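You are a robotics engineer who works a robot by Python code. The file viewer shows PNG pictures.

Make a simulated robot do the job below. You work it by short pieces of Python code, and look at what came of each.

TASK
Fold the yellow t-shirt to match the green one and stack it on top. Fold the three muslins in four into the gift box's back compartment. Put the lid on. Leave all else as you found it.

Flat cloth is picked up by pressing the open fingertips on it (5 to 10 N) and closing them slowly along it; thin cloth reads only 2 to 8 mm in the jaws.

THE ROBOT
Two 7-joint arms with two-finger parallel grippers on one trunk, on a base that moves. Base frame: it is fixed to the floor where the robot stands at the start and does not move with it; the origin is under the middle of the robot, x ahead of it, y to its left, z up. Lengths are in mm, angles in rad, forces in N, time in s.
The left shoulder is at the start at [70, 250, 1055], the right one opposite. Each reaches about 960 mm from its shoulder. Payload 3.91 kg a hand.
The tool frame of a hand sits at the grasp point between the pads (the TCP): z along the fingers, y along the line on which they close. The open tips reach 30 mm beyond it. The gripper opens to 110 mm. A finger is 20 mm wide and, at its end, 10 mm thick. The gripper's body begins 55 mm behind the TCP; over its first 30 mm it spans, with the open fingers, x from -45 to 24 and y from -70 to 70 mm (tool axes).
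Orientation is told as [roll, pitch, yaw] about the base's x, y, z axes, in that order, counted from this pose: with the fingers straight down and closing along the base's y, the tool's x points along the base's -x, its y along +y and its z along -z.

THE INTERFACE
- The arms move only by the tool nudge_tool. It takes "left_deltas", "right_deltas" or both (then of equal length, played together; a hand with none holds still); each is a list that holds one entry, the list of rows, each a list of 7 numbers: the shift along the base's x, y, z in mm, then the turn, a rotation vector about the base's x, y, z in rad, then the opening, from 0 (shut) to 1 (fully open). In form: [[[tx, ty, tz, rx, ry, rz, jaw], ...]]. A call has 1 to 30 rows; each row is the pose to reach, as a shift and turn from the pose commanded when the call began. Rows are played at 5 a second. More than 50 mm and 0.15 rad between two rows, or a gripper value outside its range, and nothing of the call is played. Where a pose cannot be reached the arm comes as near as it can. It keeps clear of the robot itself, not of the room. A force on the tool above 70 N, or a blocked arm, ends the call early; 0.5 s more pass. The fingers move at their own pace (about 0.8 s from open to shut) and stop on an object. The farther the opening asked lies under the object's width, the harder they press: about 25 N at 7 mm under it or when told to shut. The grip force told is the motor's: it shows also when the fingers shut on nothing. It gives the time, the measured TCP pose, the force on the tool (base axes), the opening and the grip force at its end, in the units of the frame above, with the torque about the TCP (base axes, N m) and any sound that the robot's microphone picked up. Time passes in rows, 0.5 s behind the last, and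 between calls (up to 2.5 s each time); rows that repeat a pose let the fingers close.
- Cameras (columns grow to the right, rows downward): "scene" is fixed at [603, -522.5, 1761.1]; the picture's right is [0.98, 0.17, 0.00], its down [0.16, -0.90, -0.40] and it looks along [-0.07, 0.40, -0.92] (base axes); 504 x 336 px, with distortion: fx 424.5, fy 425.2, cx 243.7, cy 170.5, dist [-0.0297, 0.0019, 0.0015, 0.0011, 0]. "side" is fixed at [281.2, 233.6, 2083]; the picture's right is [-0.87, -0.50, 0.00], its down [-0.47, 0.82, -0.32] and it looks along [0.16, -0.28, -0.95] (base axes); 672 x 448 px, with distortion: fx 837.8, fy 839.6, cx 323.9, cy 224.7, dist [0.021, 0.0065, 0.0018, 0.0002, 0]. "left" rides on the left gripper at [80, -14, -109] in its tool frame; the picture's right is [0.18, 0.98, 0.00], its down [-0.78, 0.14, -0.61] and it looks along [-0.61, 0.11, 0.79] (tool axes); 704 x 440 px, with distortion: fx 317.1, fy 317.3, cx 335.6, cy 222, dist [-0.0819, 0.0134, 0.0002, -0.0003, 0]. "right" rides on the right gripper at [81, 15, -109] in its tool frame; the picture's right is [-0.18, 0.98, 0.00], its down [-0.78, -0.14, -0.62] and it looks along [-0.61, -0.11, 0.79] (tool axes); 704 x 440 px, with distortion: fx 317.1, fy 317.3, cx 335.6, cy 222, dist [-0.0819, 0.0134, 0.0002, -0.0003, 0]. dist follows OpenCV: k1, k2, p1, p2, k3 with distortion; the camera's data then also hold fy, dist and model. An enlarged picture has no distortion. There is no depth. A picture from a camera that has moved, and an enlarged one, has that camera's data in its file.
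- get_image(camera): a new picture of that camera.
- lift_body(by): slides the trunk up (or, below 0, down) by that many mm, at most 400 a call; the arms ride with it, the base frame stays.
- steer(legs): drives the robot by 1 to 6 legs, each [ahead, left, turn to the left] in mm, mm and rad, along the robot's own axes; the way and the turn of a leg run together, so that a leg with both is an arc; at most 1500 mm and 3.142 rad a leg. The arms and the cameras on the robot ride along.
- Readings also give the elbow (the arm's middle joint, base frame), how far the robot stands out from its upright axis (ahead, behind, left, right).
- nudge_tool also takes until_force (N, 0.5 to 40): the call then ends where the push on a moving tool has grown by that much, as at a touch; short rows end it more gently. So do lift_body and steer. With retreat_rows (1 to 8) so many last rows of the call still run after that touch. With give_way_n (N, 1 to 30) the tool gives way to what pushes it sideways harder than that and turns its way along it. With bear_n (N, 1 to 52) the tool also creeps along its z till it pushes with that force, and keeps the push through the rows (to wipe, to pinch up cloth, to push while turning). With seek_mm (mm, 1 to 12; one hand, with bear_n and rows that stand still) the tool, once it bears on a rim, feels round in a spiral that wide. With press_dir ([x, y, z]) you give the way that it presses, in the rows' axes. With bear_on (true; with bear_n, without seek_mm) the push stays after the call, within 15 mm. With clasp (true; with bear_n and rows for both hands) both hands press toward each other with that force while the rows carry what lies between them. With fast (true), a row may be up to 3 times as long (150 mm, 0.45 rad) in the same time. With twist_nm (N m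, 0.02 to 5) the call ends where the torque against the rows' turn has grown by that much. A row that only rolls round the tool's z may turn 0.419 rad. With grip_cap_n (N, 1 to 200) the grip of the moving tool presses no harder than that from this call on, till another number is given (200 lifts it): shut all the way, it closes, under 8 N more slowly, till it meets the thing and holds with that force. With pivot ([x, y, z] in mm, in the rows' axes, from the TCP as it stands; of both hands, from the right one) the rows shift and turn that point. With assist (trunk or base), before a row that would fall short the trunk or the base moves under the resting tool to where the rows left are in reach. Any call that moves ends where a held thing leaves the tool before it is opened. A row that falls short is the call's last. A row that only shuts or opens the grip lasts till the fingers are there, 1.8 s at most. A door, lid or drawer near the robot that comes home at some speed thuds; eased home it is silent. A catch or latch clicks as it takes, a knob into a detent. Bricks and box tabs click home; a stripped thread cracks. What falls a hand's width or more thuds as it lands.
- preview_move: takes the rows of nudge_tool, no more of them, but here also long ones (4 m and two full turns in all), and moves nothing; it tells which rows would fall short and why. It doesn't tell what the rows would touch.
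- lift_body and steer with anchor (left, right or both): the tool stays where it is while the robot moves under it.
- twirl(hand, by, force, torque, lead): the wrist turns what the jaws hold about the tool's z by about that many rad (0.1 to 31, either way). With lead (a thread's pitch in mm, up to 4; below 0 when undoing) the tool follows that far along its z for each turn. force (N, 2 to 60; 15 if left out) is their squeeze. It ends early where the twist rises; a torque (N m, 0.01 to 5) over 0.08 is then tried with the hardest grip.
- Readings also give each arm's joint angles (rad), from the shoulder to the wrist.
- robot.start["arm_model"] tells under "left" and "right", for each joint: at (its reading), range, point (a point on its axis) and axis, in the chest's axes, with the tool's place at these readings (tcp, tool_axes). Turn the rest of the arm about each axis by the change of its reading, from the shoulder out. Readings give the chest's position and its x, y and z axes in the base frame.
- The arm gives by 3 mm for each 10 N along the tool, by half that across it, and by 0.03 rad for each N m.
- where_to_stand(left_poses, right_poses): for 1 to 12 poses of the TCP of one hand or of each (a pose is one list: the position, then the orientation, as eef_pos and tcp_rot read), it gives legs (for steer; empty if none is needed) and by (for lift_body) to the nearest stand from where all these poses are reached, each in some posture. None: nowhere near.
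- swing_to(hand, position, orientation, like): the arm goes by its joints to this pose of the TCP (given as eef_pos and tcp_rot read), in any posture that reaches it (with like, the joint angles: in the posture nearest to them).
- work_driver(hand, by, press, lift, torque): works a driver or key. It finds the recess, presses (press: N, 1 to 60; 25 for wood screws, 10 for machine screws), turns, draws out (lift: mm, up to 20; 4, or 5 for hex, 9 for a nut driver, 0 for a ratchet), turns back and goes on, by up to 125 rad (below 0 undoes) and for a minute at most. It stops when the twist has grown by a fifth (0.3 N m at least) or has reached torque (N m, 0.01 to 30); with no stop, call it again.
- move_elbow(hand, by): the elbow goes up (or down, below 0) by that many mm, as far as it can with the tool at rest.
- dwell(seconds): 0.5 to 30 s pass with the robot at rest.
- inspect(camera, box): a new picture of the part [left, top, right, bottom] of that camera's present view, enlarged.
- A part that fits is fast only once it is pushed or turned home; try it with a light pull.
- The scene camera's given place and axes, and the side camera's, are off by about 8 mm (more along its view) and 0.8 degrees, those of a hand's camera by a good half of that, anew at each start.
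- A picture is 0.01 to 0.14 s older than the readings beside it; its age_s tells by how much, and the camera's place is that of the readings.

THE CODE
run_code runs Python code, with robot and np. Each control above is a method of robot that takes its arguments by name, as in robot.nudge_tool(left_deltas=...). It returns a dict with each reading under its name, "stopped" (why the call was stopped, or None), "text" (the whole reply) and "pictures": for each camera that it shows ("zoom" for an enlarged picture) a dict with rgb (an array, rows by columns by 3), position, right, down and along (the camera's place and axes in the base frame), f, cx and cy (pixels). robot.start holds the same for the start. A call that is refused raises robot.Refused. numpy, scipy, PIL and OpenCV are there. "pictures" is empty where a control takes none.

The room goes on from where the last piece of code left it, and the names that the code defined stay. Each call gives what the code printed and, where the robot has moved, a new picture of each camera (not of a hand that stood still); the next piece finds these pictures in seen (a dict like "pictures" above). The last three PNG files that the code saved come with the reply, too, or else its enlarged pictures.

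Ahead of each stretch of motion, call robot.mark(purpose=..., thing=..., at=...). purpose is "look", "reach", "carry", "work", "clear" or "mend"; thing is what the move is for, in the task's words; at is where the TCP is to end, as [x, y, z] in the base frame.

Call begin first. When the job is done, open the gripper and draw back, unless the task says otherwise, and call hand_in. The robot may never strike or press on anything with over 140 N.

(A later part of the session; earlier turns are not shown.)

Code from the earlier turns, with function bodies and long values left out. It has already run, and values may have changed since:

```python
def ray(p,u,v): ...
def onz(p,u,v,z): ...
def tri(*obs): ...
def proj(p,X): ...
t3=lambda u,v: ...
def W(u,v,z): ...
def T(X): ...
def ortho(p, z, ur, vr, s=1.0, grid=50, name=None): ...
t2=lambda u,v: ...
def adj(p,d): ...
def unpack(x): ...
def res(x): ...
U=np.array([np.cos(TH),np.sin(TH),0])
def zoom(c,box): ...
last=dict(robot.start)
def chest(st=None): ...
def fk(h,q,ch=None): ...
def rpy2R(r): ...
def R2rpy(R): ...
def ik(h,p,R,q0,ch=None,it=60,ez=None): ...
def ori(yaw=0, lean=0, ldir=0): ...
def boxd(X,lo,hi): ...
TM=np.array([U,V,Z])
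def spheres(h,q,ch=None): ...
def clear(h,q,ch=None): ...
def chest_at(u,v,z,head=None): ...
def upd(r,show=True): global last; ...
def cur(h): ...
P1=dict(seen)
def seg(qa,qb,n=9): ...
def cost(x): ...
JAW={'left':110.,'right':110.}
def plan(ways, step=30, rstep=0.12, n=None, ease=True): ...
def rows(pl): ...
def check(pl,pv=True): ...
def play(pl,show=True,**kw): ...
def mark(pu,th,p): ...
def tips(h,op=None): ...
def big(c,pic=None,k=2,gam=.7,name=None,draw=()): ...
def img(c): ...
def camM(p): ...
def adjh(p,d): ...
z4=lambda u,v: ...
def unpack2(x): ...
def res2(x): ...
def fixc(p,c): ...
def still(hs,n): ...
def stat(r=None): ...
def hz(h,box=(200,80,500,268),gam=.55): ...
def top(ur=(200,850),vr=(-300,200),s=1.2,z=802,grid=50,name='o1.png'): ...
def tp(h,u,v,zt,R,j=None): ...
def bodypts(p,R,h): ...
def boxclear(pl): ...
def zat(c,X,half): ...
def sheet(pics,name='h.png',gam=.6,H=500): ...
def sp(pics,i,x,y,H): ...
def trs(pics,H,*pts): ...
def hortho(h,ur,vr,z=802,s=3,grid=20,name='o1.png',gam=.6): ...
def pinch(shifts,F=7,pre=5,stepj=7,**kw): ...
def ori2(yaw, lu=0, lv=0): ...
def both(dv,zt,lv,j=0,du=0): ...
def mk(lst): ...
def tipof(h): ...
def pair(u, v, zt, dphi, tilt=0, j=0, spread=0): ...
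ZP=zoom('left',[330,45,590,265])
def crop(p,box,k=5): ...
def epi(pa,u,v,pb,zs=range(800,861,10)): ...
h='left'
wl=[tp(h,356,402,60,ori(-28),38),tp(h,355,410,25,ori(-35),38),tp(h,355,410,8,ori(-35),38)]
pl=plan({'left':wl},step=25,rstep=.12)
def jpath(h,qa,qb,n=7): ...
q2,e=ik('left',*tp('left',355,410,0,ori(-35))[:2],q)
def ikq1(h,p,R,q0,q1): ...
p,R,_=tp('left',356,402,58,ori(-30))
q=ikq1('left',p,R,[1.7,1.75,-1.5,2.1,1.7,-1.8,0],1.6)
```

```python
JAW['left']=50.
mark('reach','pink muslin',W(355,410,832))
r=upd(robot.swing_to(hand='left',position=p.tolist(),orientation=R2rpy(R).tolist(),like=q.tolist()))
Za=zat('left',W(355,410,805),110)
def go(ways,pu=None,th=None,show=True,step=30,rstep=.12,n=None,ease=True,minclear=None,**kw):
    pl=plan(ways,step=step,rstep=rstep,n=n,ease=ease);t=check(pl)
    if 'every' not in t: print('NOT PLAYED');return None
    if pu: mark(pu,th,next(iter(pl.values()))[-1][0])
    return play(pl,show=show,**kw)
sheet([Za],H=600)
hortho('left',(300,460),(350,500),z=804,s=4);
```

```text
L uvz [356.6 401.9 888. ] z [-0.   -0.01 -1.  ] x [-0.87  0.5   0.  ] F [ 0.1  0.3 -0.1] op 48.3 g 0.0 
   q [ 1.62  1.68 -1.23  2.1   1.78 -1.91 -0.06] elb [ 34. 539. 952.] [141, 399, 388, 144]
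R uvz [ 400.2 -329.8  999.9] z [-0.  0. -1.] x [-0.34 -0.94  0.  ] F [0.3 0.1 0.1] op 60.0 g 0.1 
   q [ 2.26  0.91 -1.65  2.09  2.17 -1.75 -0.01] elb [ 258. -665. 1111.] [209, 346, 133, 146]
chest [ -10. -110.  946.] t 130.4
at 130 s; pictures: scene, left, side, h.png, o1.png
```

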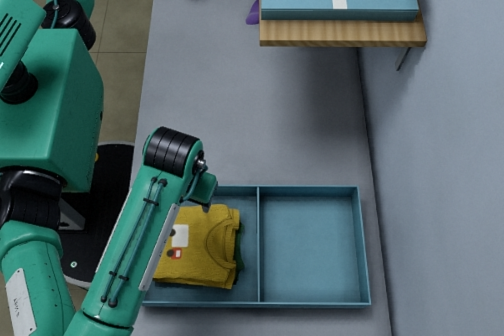

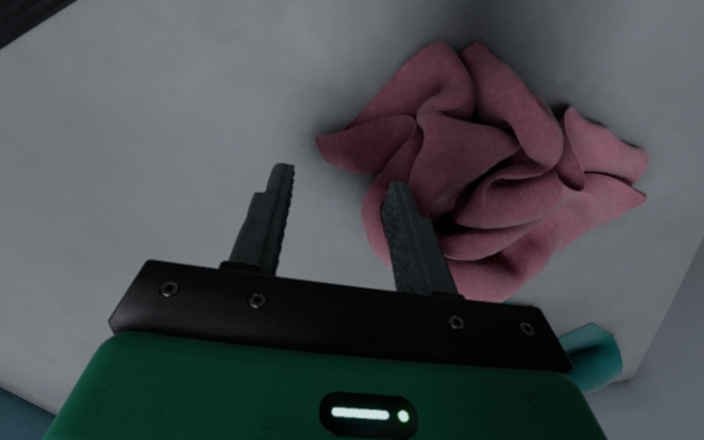

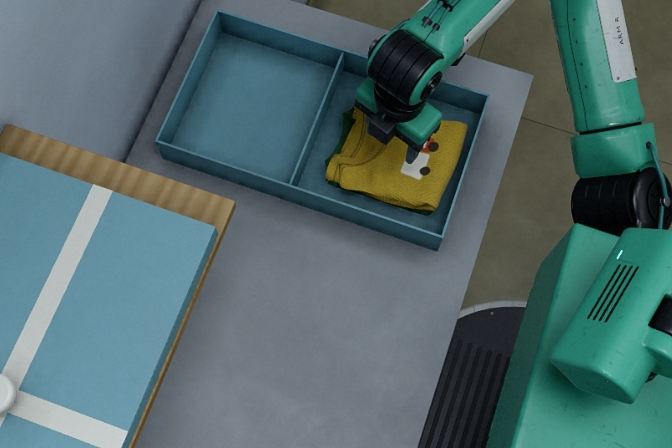

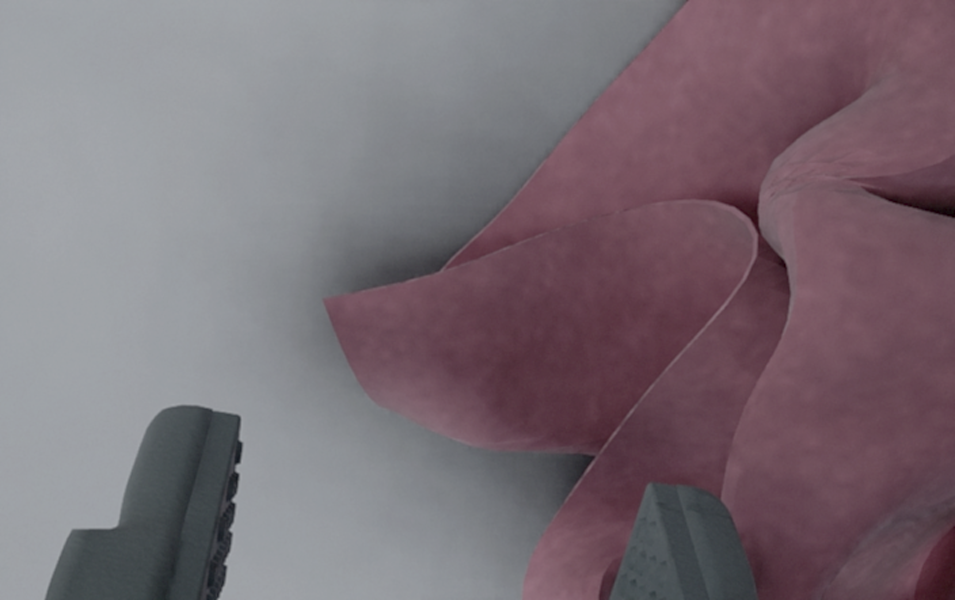

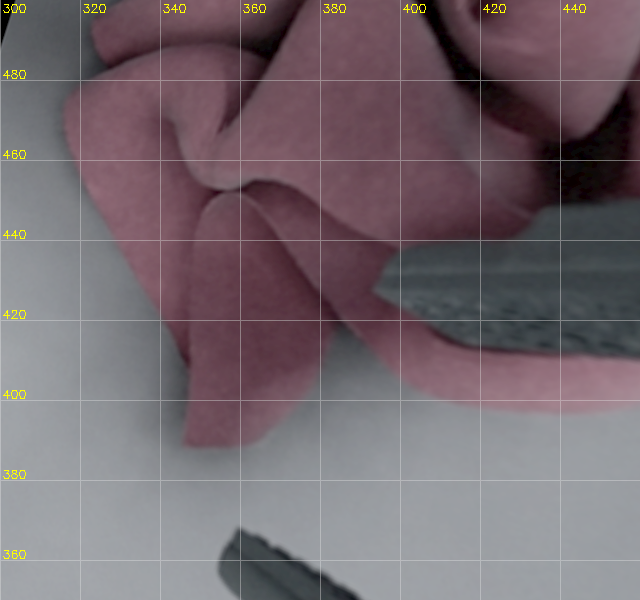

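```python
for a,b in[((390,163),(325,298)),((358,262),(375,402)),((638,260),(757,240))]:
    X,e=tri(sp([ZP],0,*a,900),sp([Za],0,*b,600));print(T(X),e)
X,e=tri(sp([ZP],0,390,163,900),sp([Za],0,325,298,600));print(proj(fixc(P1['left'],'left'),X),(620+(1405-955)/6,30+148/6))
```

```text
[339.5  392.95 822.83] [0.5, 0.5]
[361.55 392.5  814.29] [1.6, 1.6]
[347.91 449.18 829.46] [0.1, 0.1]
[[716.58  45.38]] (695.0, 54.66666666666667)
at 130 s; pictures: none, as the robot has not moved
```

```python
h='left'
r=go({'left':[tp(h,349,403,30,ori(-25),38),tp(h,349,403,7,ori(-25),38)]},'reach','pink muslin',show=False,step=15)
mark('work','pink muslin',W(349,403,831))
r=pinch({'left':0*U},F=6,pre=4)
sheet([zat('left',W(350,405,810),110)],H=600)
```

```text
chk left 4 rows {'shelf': 147, 'wall': 400, 'box': 388, 'table': 91} err 0.0 q [ 1.56  1.73 -1.32  2.15  1.71 -1.77 -0.  ]
 arms apart 360
 pv: every row is in reach
L uvz [348.1 402.8 831.8] z [ 0.01  0.01 -1.  ] x [-0.91  0.42 -0.  ] F [ 0.2 -0.8  5.5] op 5.3 g 3.3 
   q [ 1.53  1.75 -1.31  2.17  1.7  -1.75 -0.  ] elb [  7. 536. 954.] [178, 410, 388, 87]
R uvz [ 399.7 -330.   999. ] z [-0.  0. -1.] x [-0.34 -0.94 -0.  ] F [ 0.3 -0.   0.2] op 60.0 g 0.0 
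   q [ 2.26  0.91 -1.65  2.09  2.17 -1.75 -0.  ] elb [ 259. -665. 1111.] [209, 345, 133, 146]
chest [ -11. -110.  946.] t 139.2
at 139 s; pictures: scene, left, side, h.png
```

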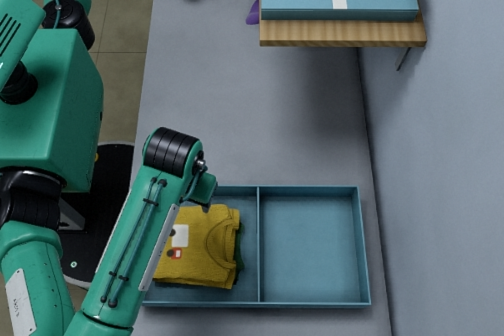

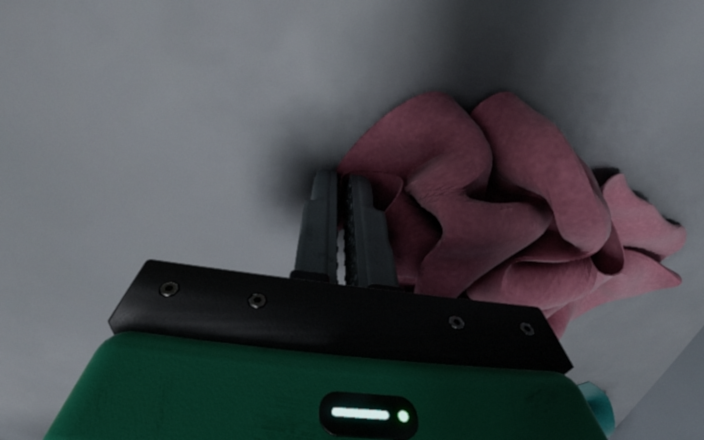

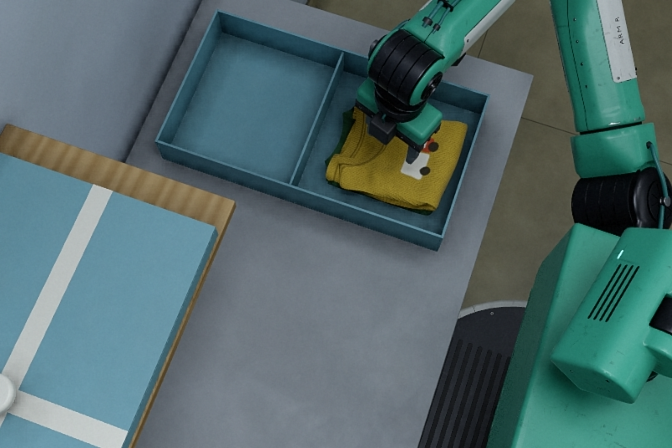

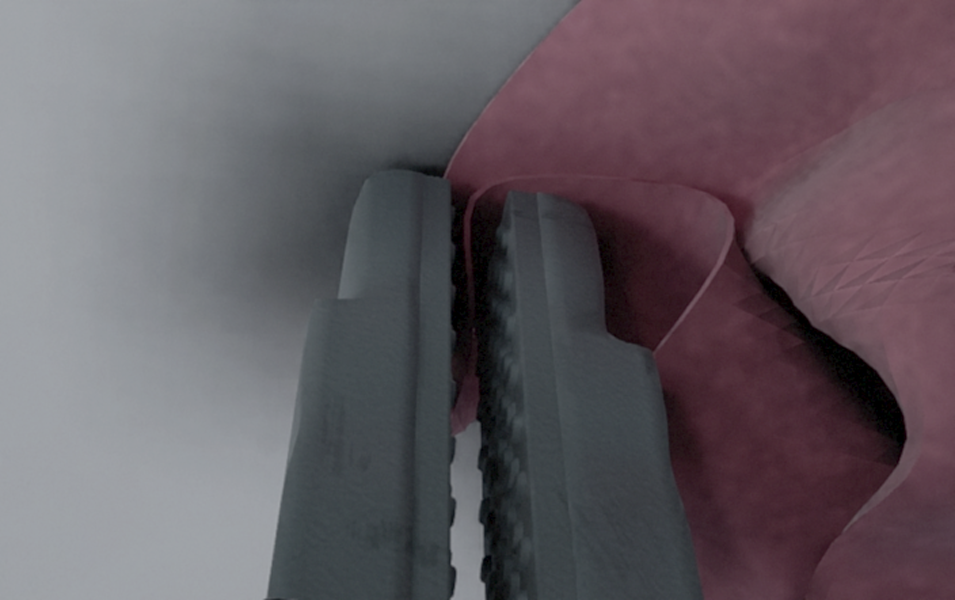

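```python
mark('carry','pink muslin',W(349,403,1030))
r=upd(robot.lift_body(by=200))
sheet([zat('left',tipof('left'),160)],H=600)
```

```text
L uvz [ 348.7  403.4 1028.6] z [ 0.  0. -1.] x [-0.91  0.42  0.  ] F [ 0.7  0.3 -0.1] op 2.3 g 25.1 
   q [ 1.53  1.75 -1.31  2.17  1.7  -1.75 -0.01] elb [   7.  536. 1152.] [127, 409, 458, 284]
R uvz [ 400.6 -329.7 1198.4] z [-0.  0. -1.] x [-0.34 -0.94  0.  ] F [-0.1  0.2  0.1] op 60.0 g 0.1 
   q [ 2.25  0.91 -1.64  2.09  2.17 -1.76 -0.  ] elb [ 260. -665. 1308.] [209, 345, 286, 311]
chest [ -10. -110. 1144.] t 142.0
at 142 s; pictures: scene, right, left, side, h.png
```

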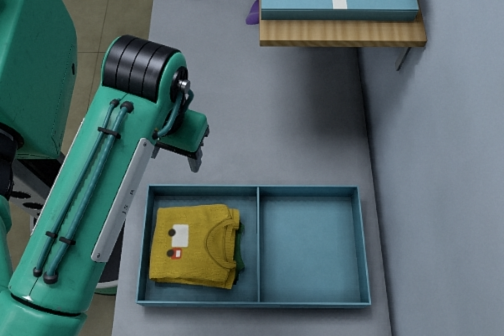

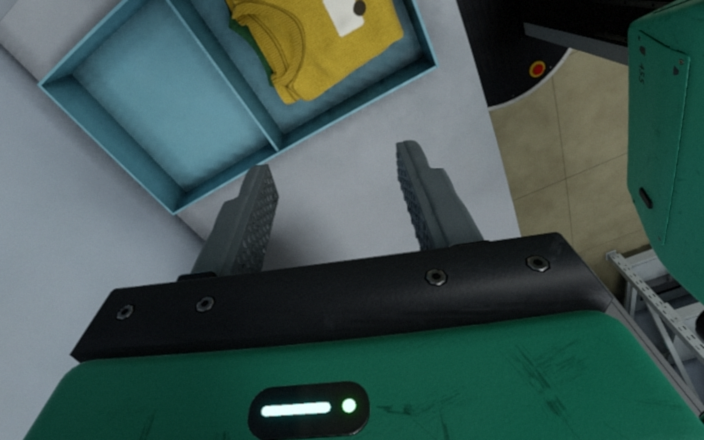

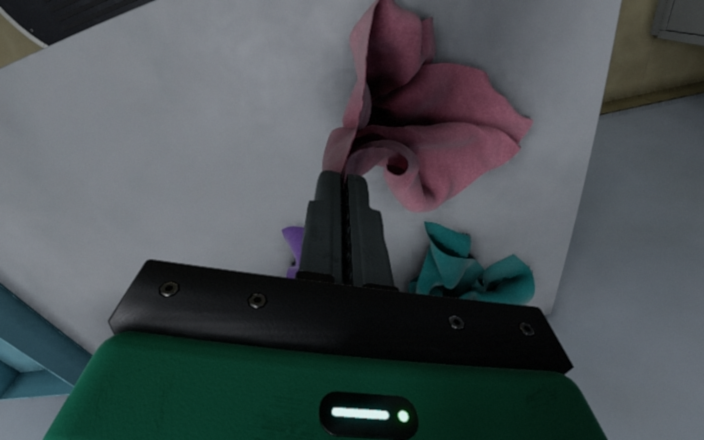

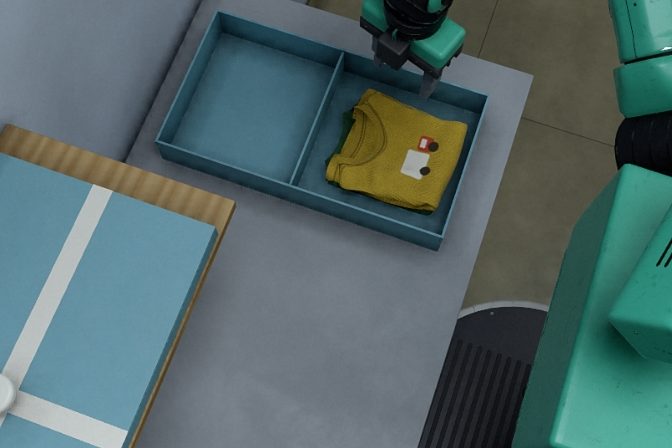

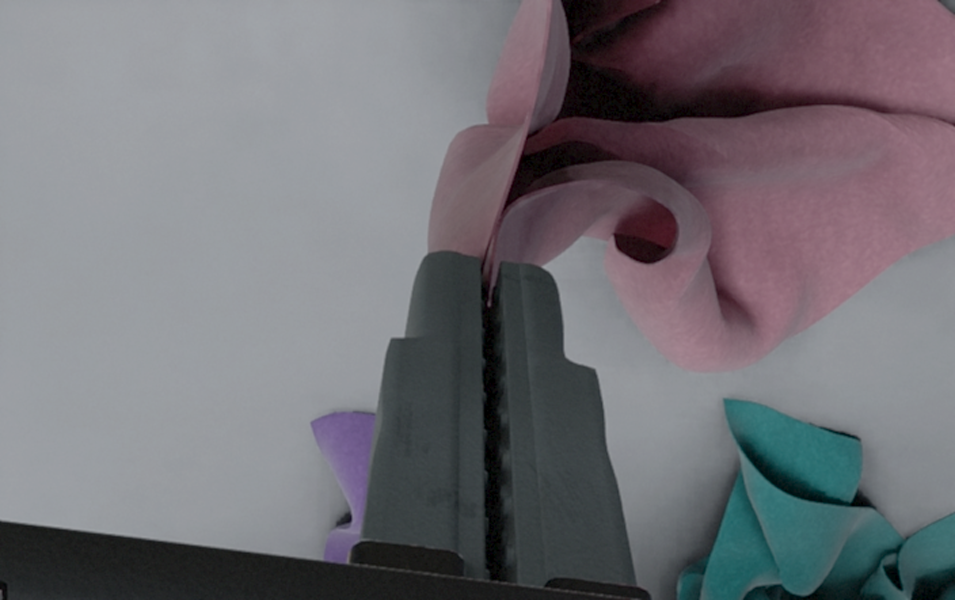

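```python
def ta(u,v,z,R,j=None): return (W(u,v,z)-30*R[:,2],R,j)   # fingertip at absolute z
wl=[ta(350,370,1130,ori2(-30,8,-3),0),ta(365,220,1250,ori2(-45,15,-12)),ta(380,-10,1295,ori2(-70,15,-22))]
wr=[ta(400,-320,1150,ori2(78,0,12),65),ta(390,-290,1100,ori2(86,0,32),70),ta(380,-260,1050,ori2(90,0,50),70)]
r=go({'left':wl,'right':wr},'carry','pink muslin',step=32)
```

```text
chk left 20 rows {'shelf': 117, 'wall': 389, 'box': 458, 'table': 297} err 17.8 q [ 2.04  0.71 -1.03  2.02  2.08 -1.71  0.33]
 chk right 20 rows {'shelf': 208, 'wall': 341, 'box': 182, 'table': 253} err 0.0 q [ 1.75  1.3  -1.62  2.35  2.21 -0.89 -0.69]
 arms apart 360
 pv: every row is in reach
L uvz [ 371.6    1.5 1322.6] z [ 0.25 -0.37 -0.89] x [-0.28  0.86 -0.43] F [-0.  -0.2 -0.1] op 2.3 g 24.7 
   q [ 2.15  0.75 -1.14  2.03  2.13 -1.64  0.29] elb [ 311.  397. 1318.] [156, 395, 457, 311]
R uvz [ 378.9 -283.5 1070.4] z [ 0.    0.76 -0.64] x [ 0.   -0.64 -0.76] F [-1.   0.5  0.5] op 69.2 g 0.1 
   q [ 1.74  1.3  -1.59  2.37  2.19 -0.89 -0.66] elb [ 179. -741. 1166.] [218, 372, 185, 256]
chest [  -9. -111. 1145.] t 147.8
at 148 s; pictures: scene, right, left, side
```

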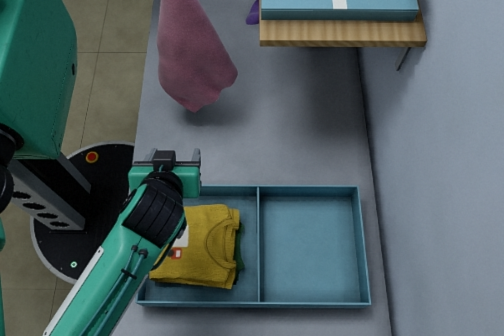

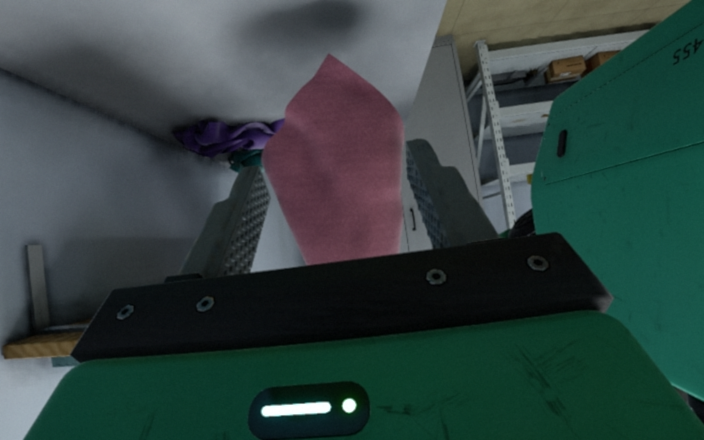

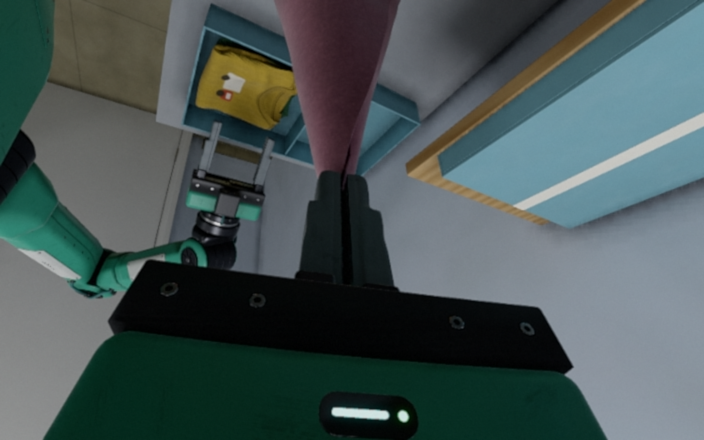

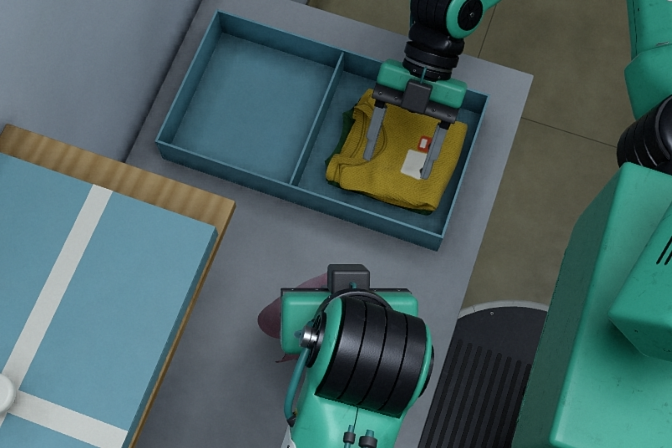

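```python
ZZ=[zoom('right',[170,40,530,265]),zoom('scene',[110,0,290,120]),zoom('side',[235,255,385,375])]
sheet(ZZ,H=430,gam=.5)
X,e=tri((img('right'),329,55),(img('scene'),194,112));print(T(X),e,T(tipof('left')))
```

```text
[383.88 -70.52 880.69] [0.4, 0.4] [ 379.17   -9.57 1295.76]
at 151 s; pictures: h.png
```

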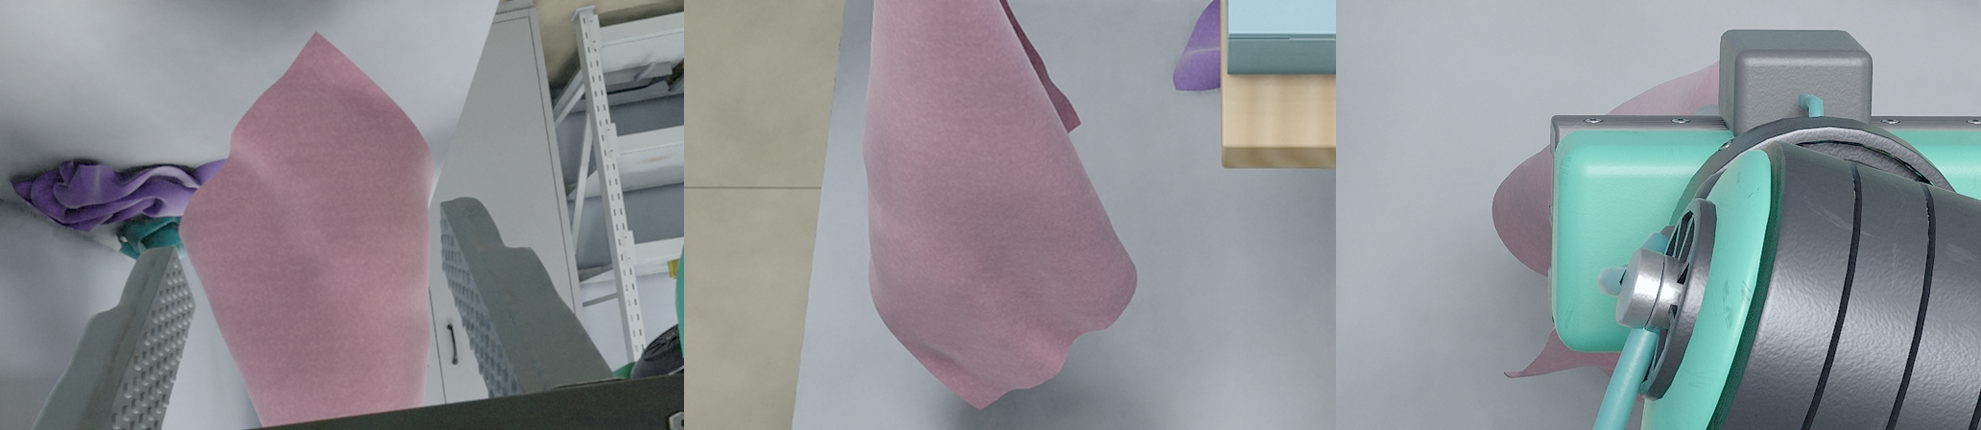

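```python
A1=trs(ZZ,430,(1080,125),(1505,375));print(A1,np.linalg.norm(A1[0]-T(tipof('left'))))
sheet([zoom('left',[230,0,550,200]),zoom('left',[300,130,410,200])],H=560,gam=.45)
```

```text
(array([ 450.3,   34.2, 1032.7]), [0.4, 0.4]) 275.9957660167831
at 152 s; pictures: h.png
```

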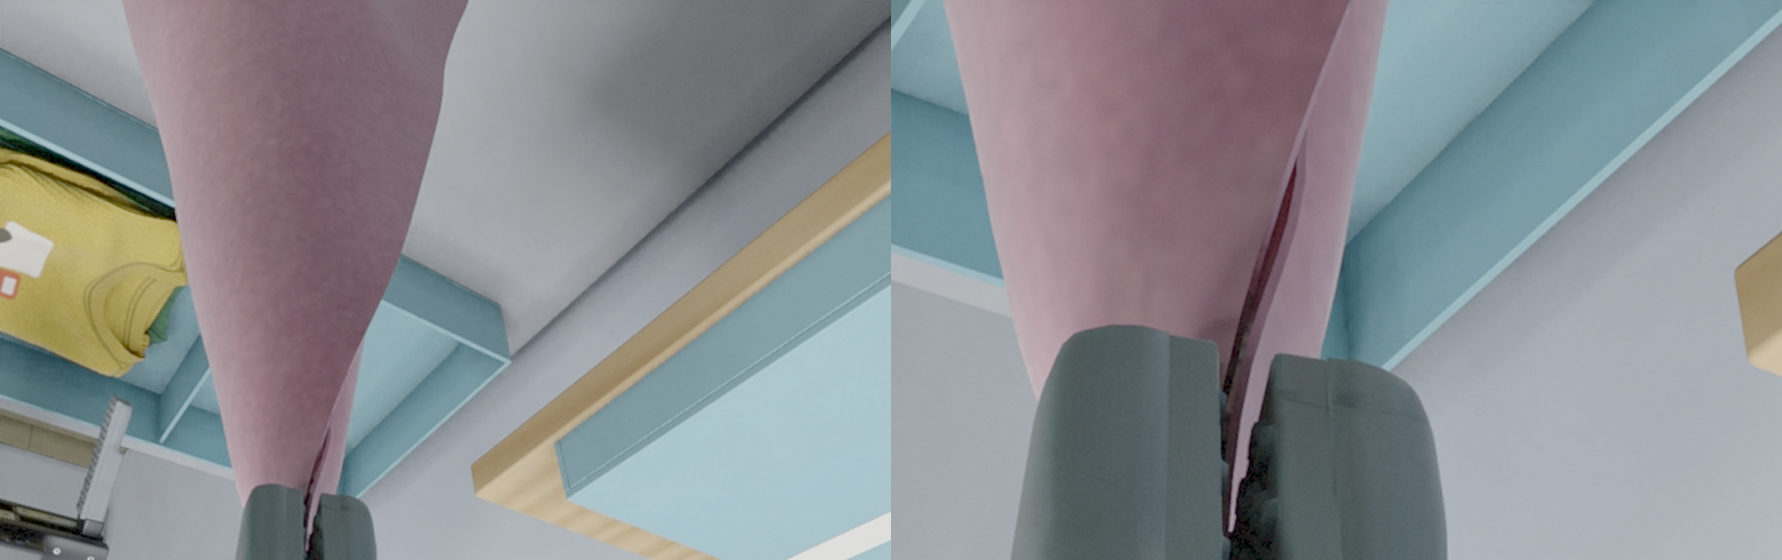

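```python
r=go({'left':[ta(380,-10,1295,ori2(-135,15,-22)),ta(380,-10,1295,ori2(-200,15,-22))]},'look','pink muslin',rstep=.14)
ZZ=[zoom('right',[170,40,530,265]),zoom('scene',[110,0,290,120]),zoom('side',[235,255,385,375])]
sheet(ZZ,H=430,gam=.5)
```

```text
chk left 19 rows {'shelf': 84, 'wall': 368, 'box': 457, 'table': 309} err 0.0 q [ 1.87  0.61 -0.81  2.03  2.   -1.86 -1.86]
 arms apart 359
 pv: every row is in reach
L uvz [ 372.7    1.  1322.2] z [ 0.25 -0.37 -0.89] x [ 0.89 -0.27  0.36] F [ 0.4 -0.6 -0.2] op 2.3 g 25.2 
   q [ 1.97  0.67 -0.92  2.03  2.05 -1.78 -1.89] elb [ 353.  375. 1281.] [107, 375, 457, 311]
R uvz [ 378.9 -283.7 1070.3] z [ 0.    0.76 -0.64] x [ 0.   -0.64 -0.76] F [-1.1  0.3 -0.1] op 69.2 g 0.1 
   q [ 1.74  1.3  -1.59  2.37  2.19 -0.89 -0.66] elb [ 179. -741. 1166.] [219, 372, 185, 256]
chest [  -9. -112. 1145.] t 156.1
at 156 s; pictures: scene, left, side, h.png
```

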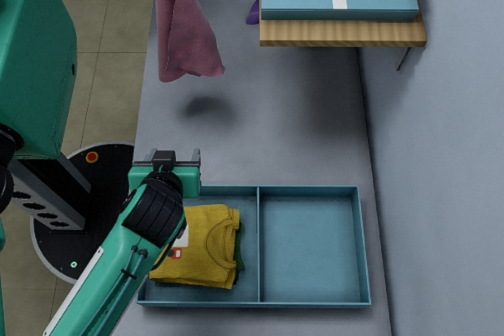

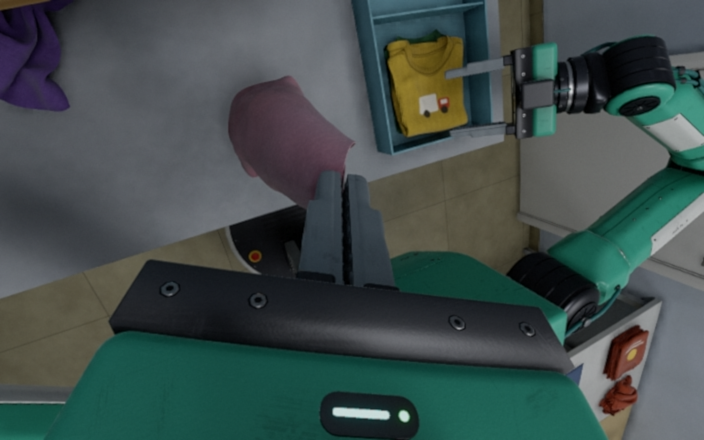

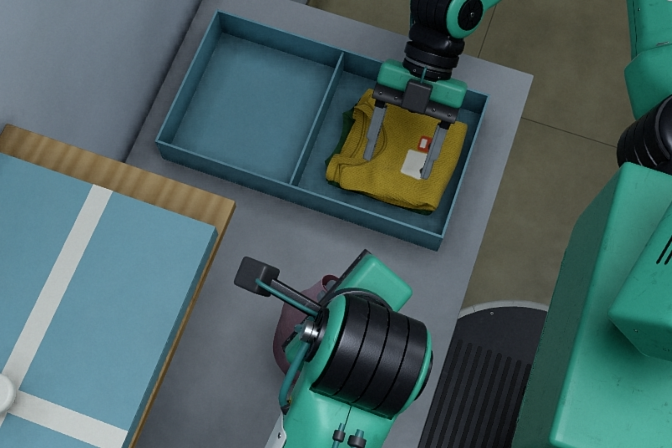

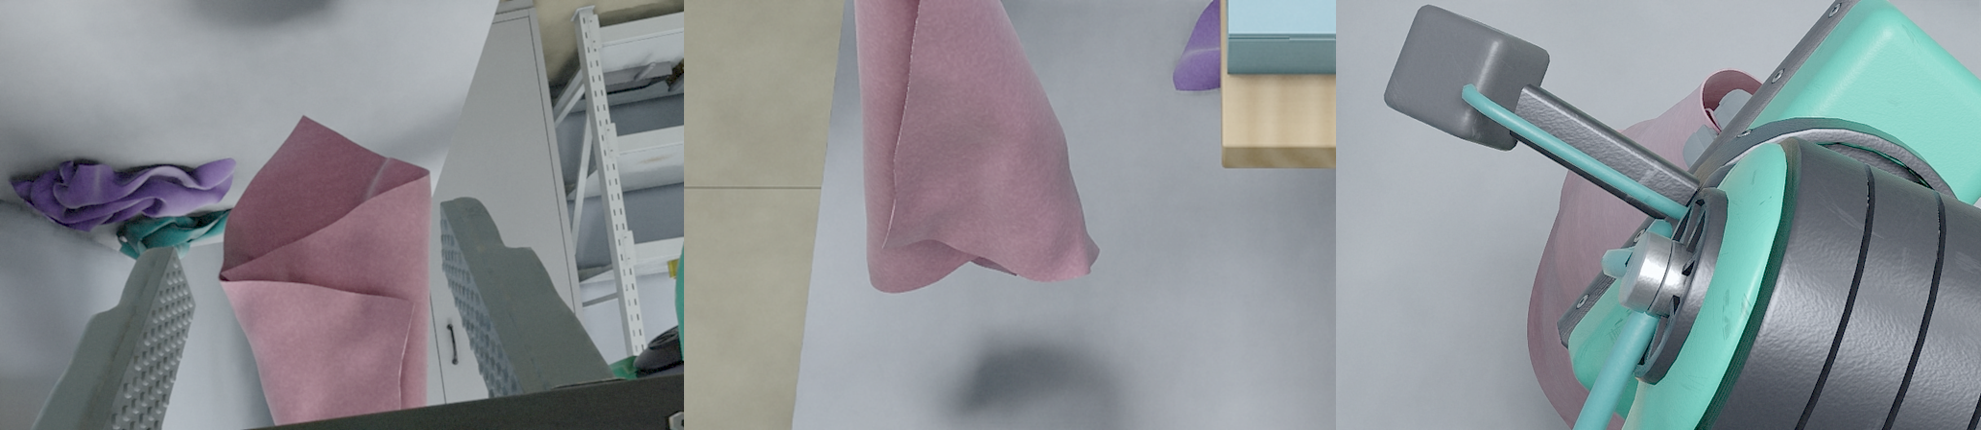

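```python
ZZ=[zoom('right',[240,70,440,260]),zoom('scene',[140,0,260,100]),zoom('left',[205,55,395,220])]
sheet(ZZ[:2],H=620,gam=.55);sheet(ZZ[2:],H=620,gam=.5,name='h2.png')
```

```text
at 158 s; pictures: h.png, h2.png
```

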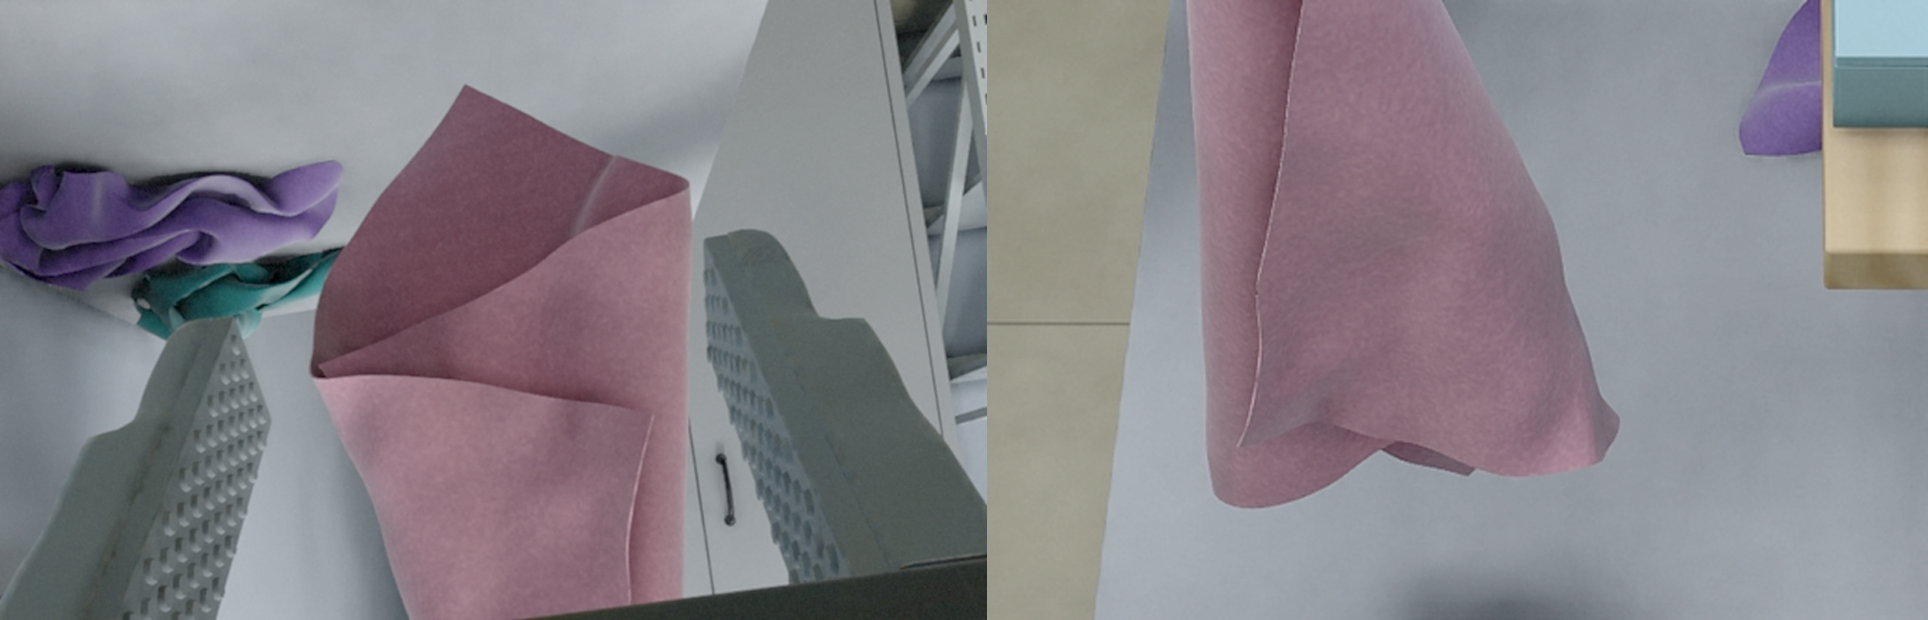

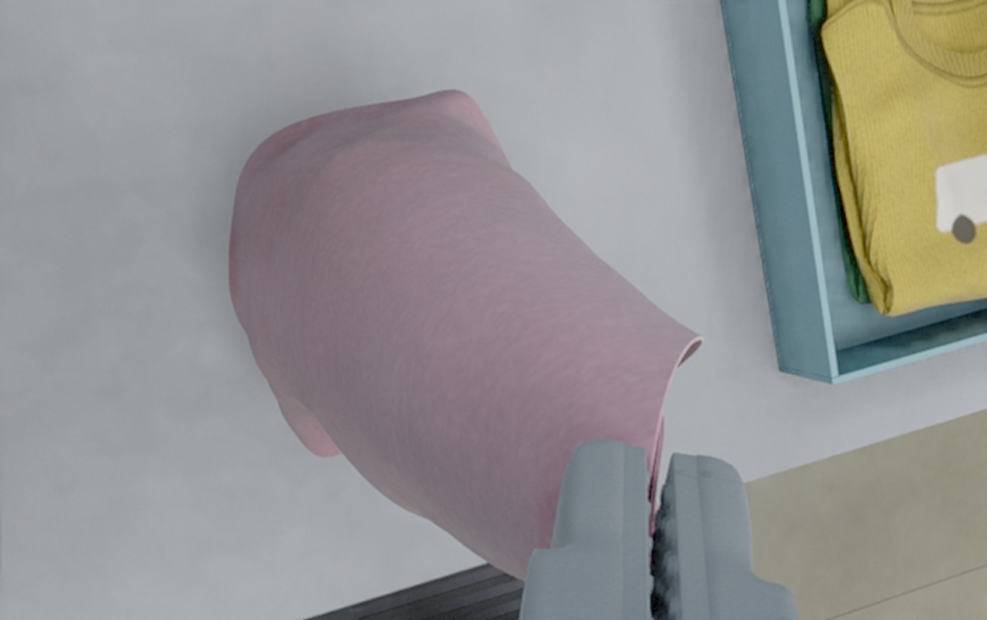

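```python
tl=T(tipof('left'));Q={}
for n,a,b in[('side',(652,415),(1240,445)),('fold',(318,377),(1600,462)),('bottom',(465,85),(1470,475)),('fold2',(686,188),(1225,500))]:
    Q[n],e=trs(ZZ[:2],620,a,b);print(n,Q[n],e,round(np.linalg.norm(Q[n]-tl)))
d=lambda a,b:round(np.linalg.norm(Q[a]-Q[b]))
print(d('side','fold'),d('fold','bottom'),d('bottom','fold2'),d('fold2','fold'))
```

```text
side [ 341.5  -77.4 1048.8] [0.6, 0.6] 259
fold [ 457.4  -57.8 1015. ] [3.0, 3.0] 295
bottom [395.6  36.9 876.6] [1.8, 1.8] 422
fold2 [316.4 -39.  964.3] [2.1, 2.1] 338
122 179 140 151
at 158 s; pictures: none, as the robot has not moved
```

```python
wl=[ta(350,-50,1295,ori2(-110,15,-22))]
wr=[ta(410,-190,1062,ori2(90,0,78),44)]
r=go({'left':wl,'right':wr},'reach','pink muslin',rstep=.11)
ZZ=[zoom('right',[190,40,510,270]),zoom('scene',[130,0,280,110])]
sheet(ZZ,H=600,gam=.55)
```

```text
chk left 16 rows {'shelf': 107, 'wall': 370, 'box': 457, 'table': 311} err 0.0 q [ 2.2   0.67 -1.17  2.06  2.15 -1.57 -0.3 ]
 chk right 16 rows {'shelf': 176, 'wall': 337, 'box': 113, 'table': 184} err 0.0 q [ 1.37  1.18 -1.46  2.28  2.61 -0.51 -1.21]
 arms apart 343
 pv: every row is in reach
L uvz [ 342.9  -39.6 1322. ] z [ 0.25 -0.37 -0.89] x [ 0.38  0.89 -0.26] F [ 0.1 -0.1  0.2] op 2.3 g 25.1 
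   q [ 2.21  0.67 -1.17  2.06  2.16 -1.57 -0.3 ] elb [ 315.  371. 1346.] [160, 431, 457, 309]
R uvz [ 410.4 -218.9 1068.6] z [-0.    0.98 -0.2 ] x [-0.   -0.2  -0.98] F [-1.4  0.8  0.3] op 44.8 g 0.2 
   q [ 1.34  1.18 -1.42  2.29  2.59 -0.52 -1.18] elb [ 221. -725. 1108.] [176, 341, 114, 185]
chest [  -9. -111. 1144.] t 162.2
at 162 s; pictures: scene, right, left, side, h.png
```

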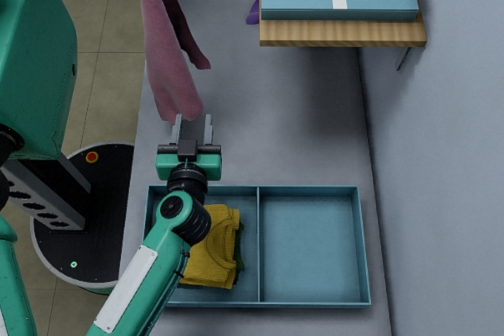

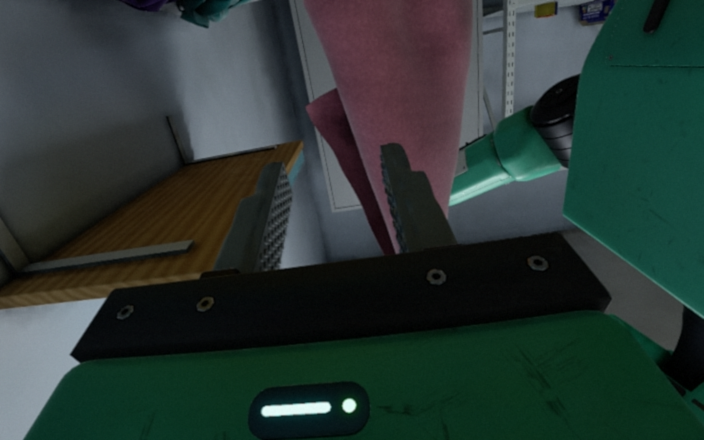

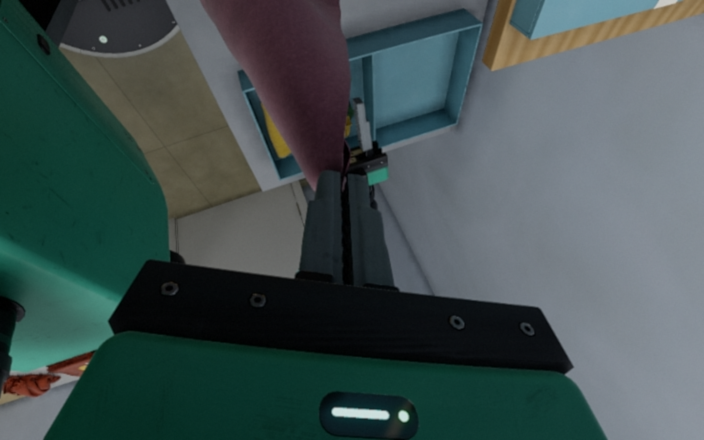

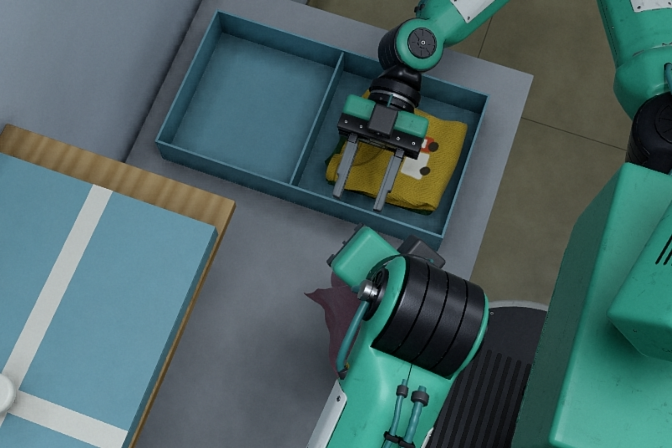

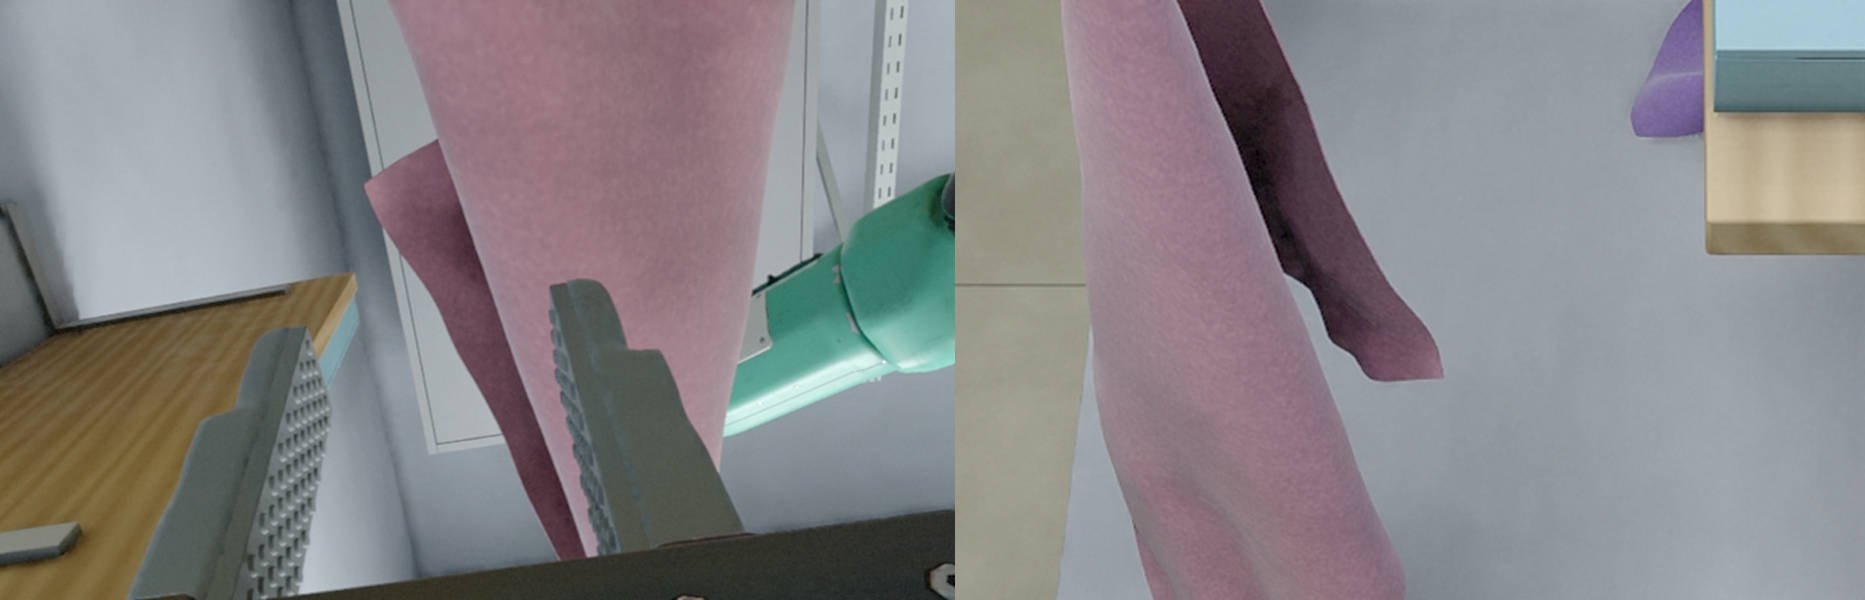

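```python
C,e=trs(ZZ,600,(365,184),(1443,377));print(C,e)
ZZ=[zat('right',W(*C),45),zat('scene',W(*C),25),zat('side',W(*C),45)]
sheet(ZZ,H=420,gam=.5)
```

```text
[ 435.2  -64.  1040.8] [1.1, 1.1]
at 165 s; pictures: h.png
```

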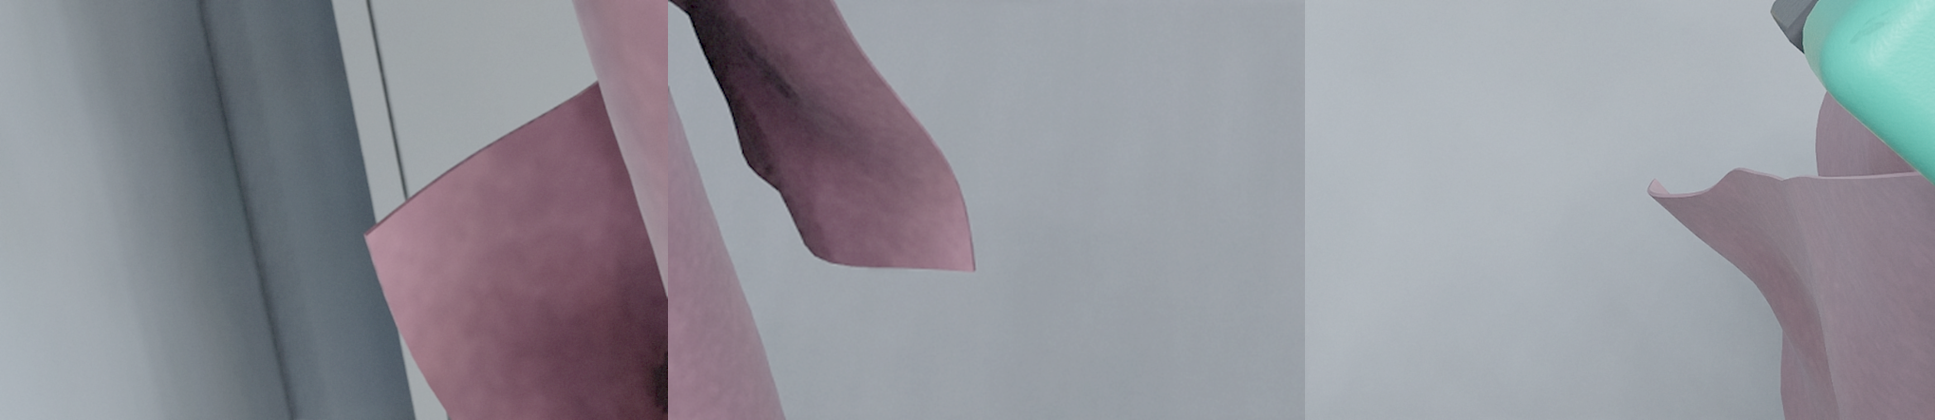

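```python
def hor(az,lean=88): return ori(az,lean,az)
wr=[ta(455,-150,1052,hor(118,83),40),ta(462,-93,1047,hor(140,87),36)]
r=go({'right':wr},'reach','pink muslin',rstep=.11,step=22)
ZZ=[zat('right',W(*C),110),zat('scene',W(*C),36),zat('side',W(*C),60)]
sheet(ZZ,H=420,gam=.5)
```

```text
chk right 10 rows {'shelf': 59, 'wall': 139, 'box': 79, 'table': 144} err 0.0 q [ 1.29  0.48 -1.37  1.49  2.83 -1.47 -1.52]
 arms apart 348
 pv: every row is in reach
L uvz [ 342.5  -38.6 1321.8] z [ 0.25 -0.37 -0.89] x [ 0.38  0.89 -0.26] F [-0.1 -0.4  0. ] op 2.3 g 24.8 
   q [ 2.21  0.67 -1.17  2.06  2.16 -1.57 -0.3 ] elb [ 315.  372. 1347.] [159, 430, 457, 309]
R uvz [ 484.7 -111.3 1048.2] z [-0.76  0.64 -0.05] x [ 0.04 -0.03 -1.  ] F [-1.1  0.6  0.2] op 36.1 g 0.1 
   q [ 1.07  0.41 -1.03  1.51  2.58 -1.56 -1.31] elb [ 389. -505.  974.] [56, 143, 33, 104]
chest [  -8. -111. 1145.] t 167.2
at 167 s; pictures: scene, right, side, h.png
```

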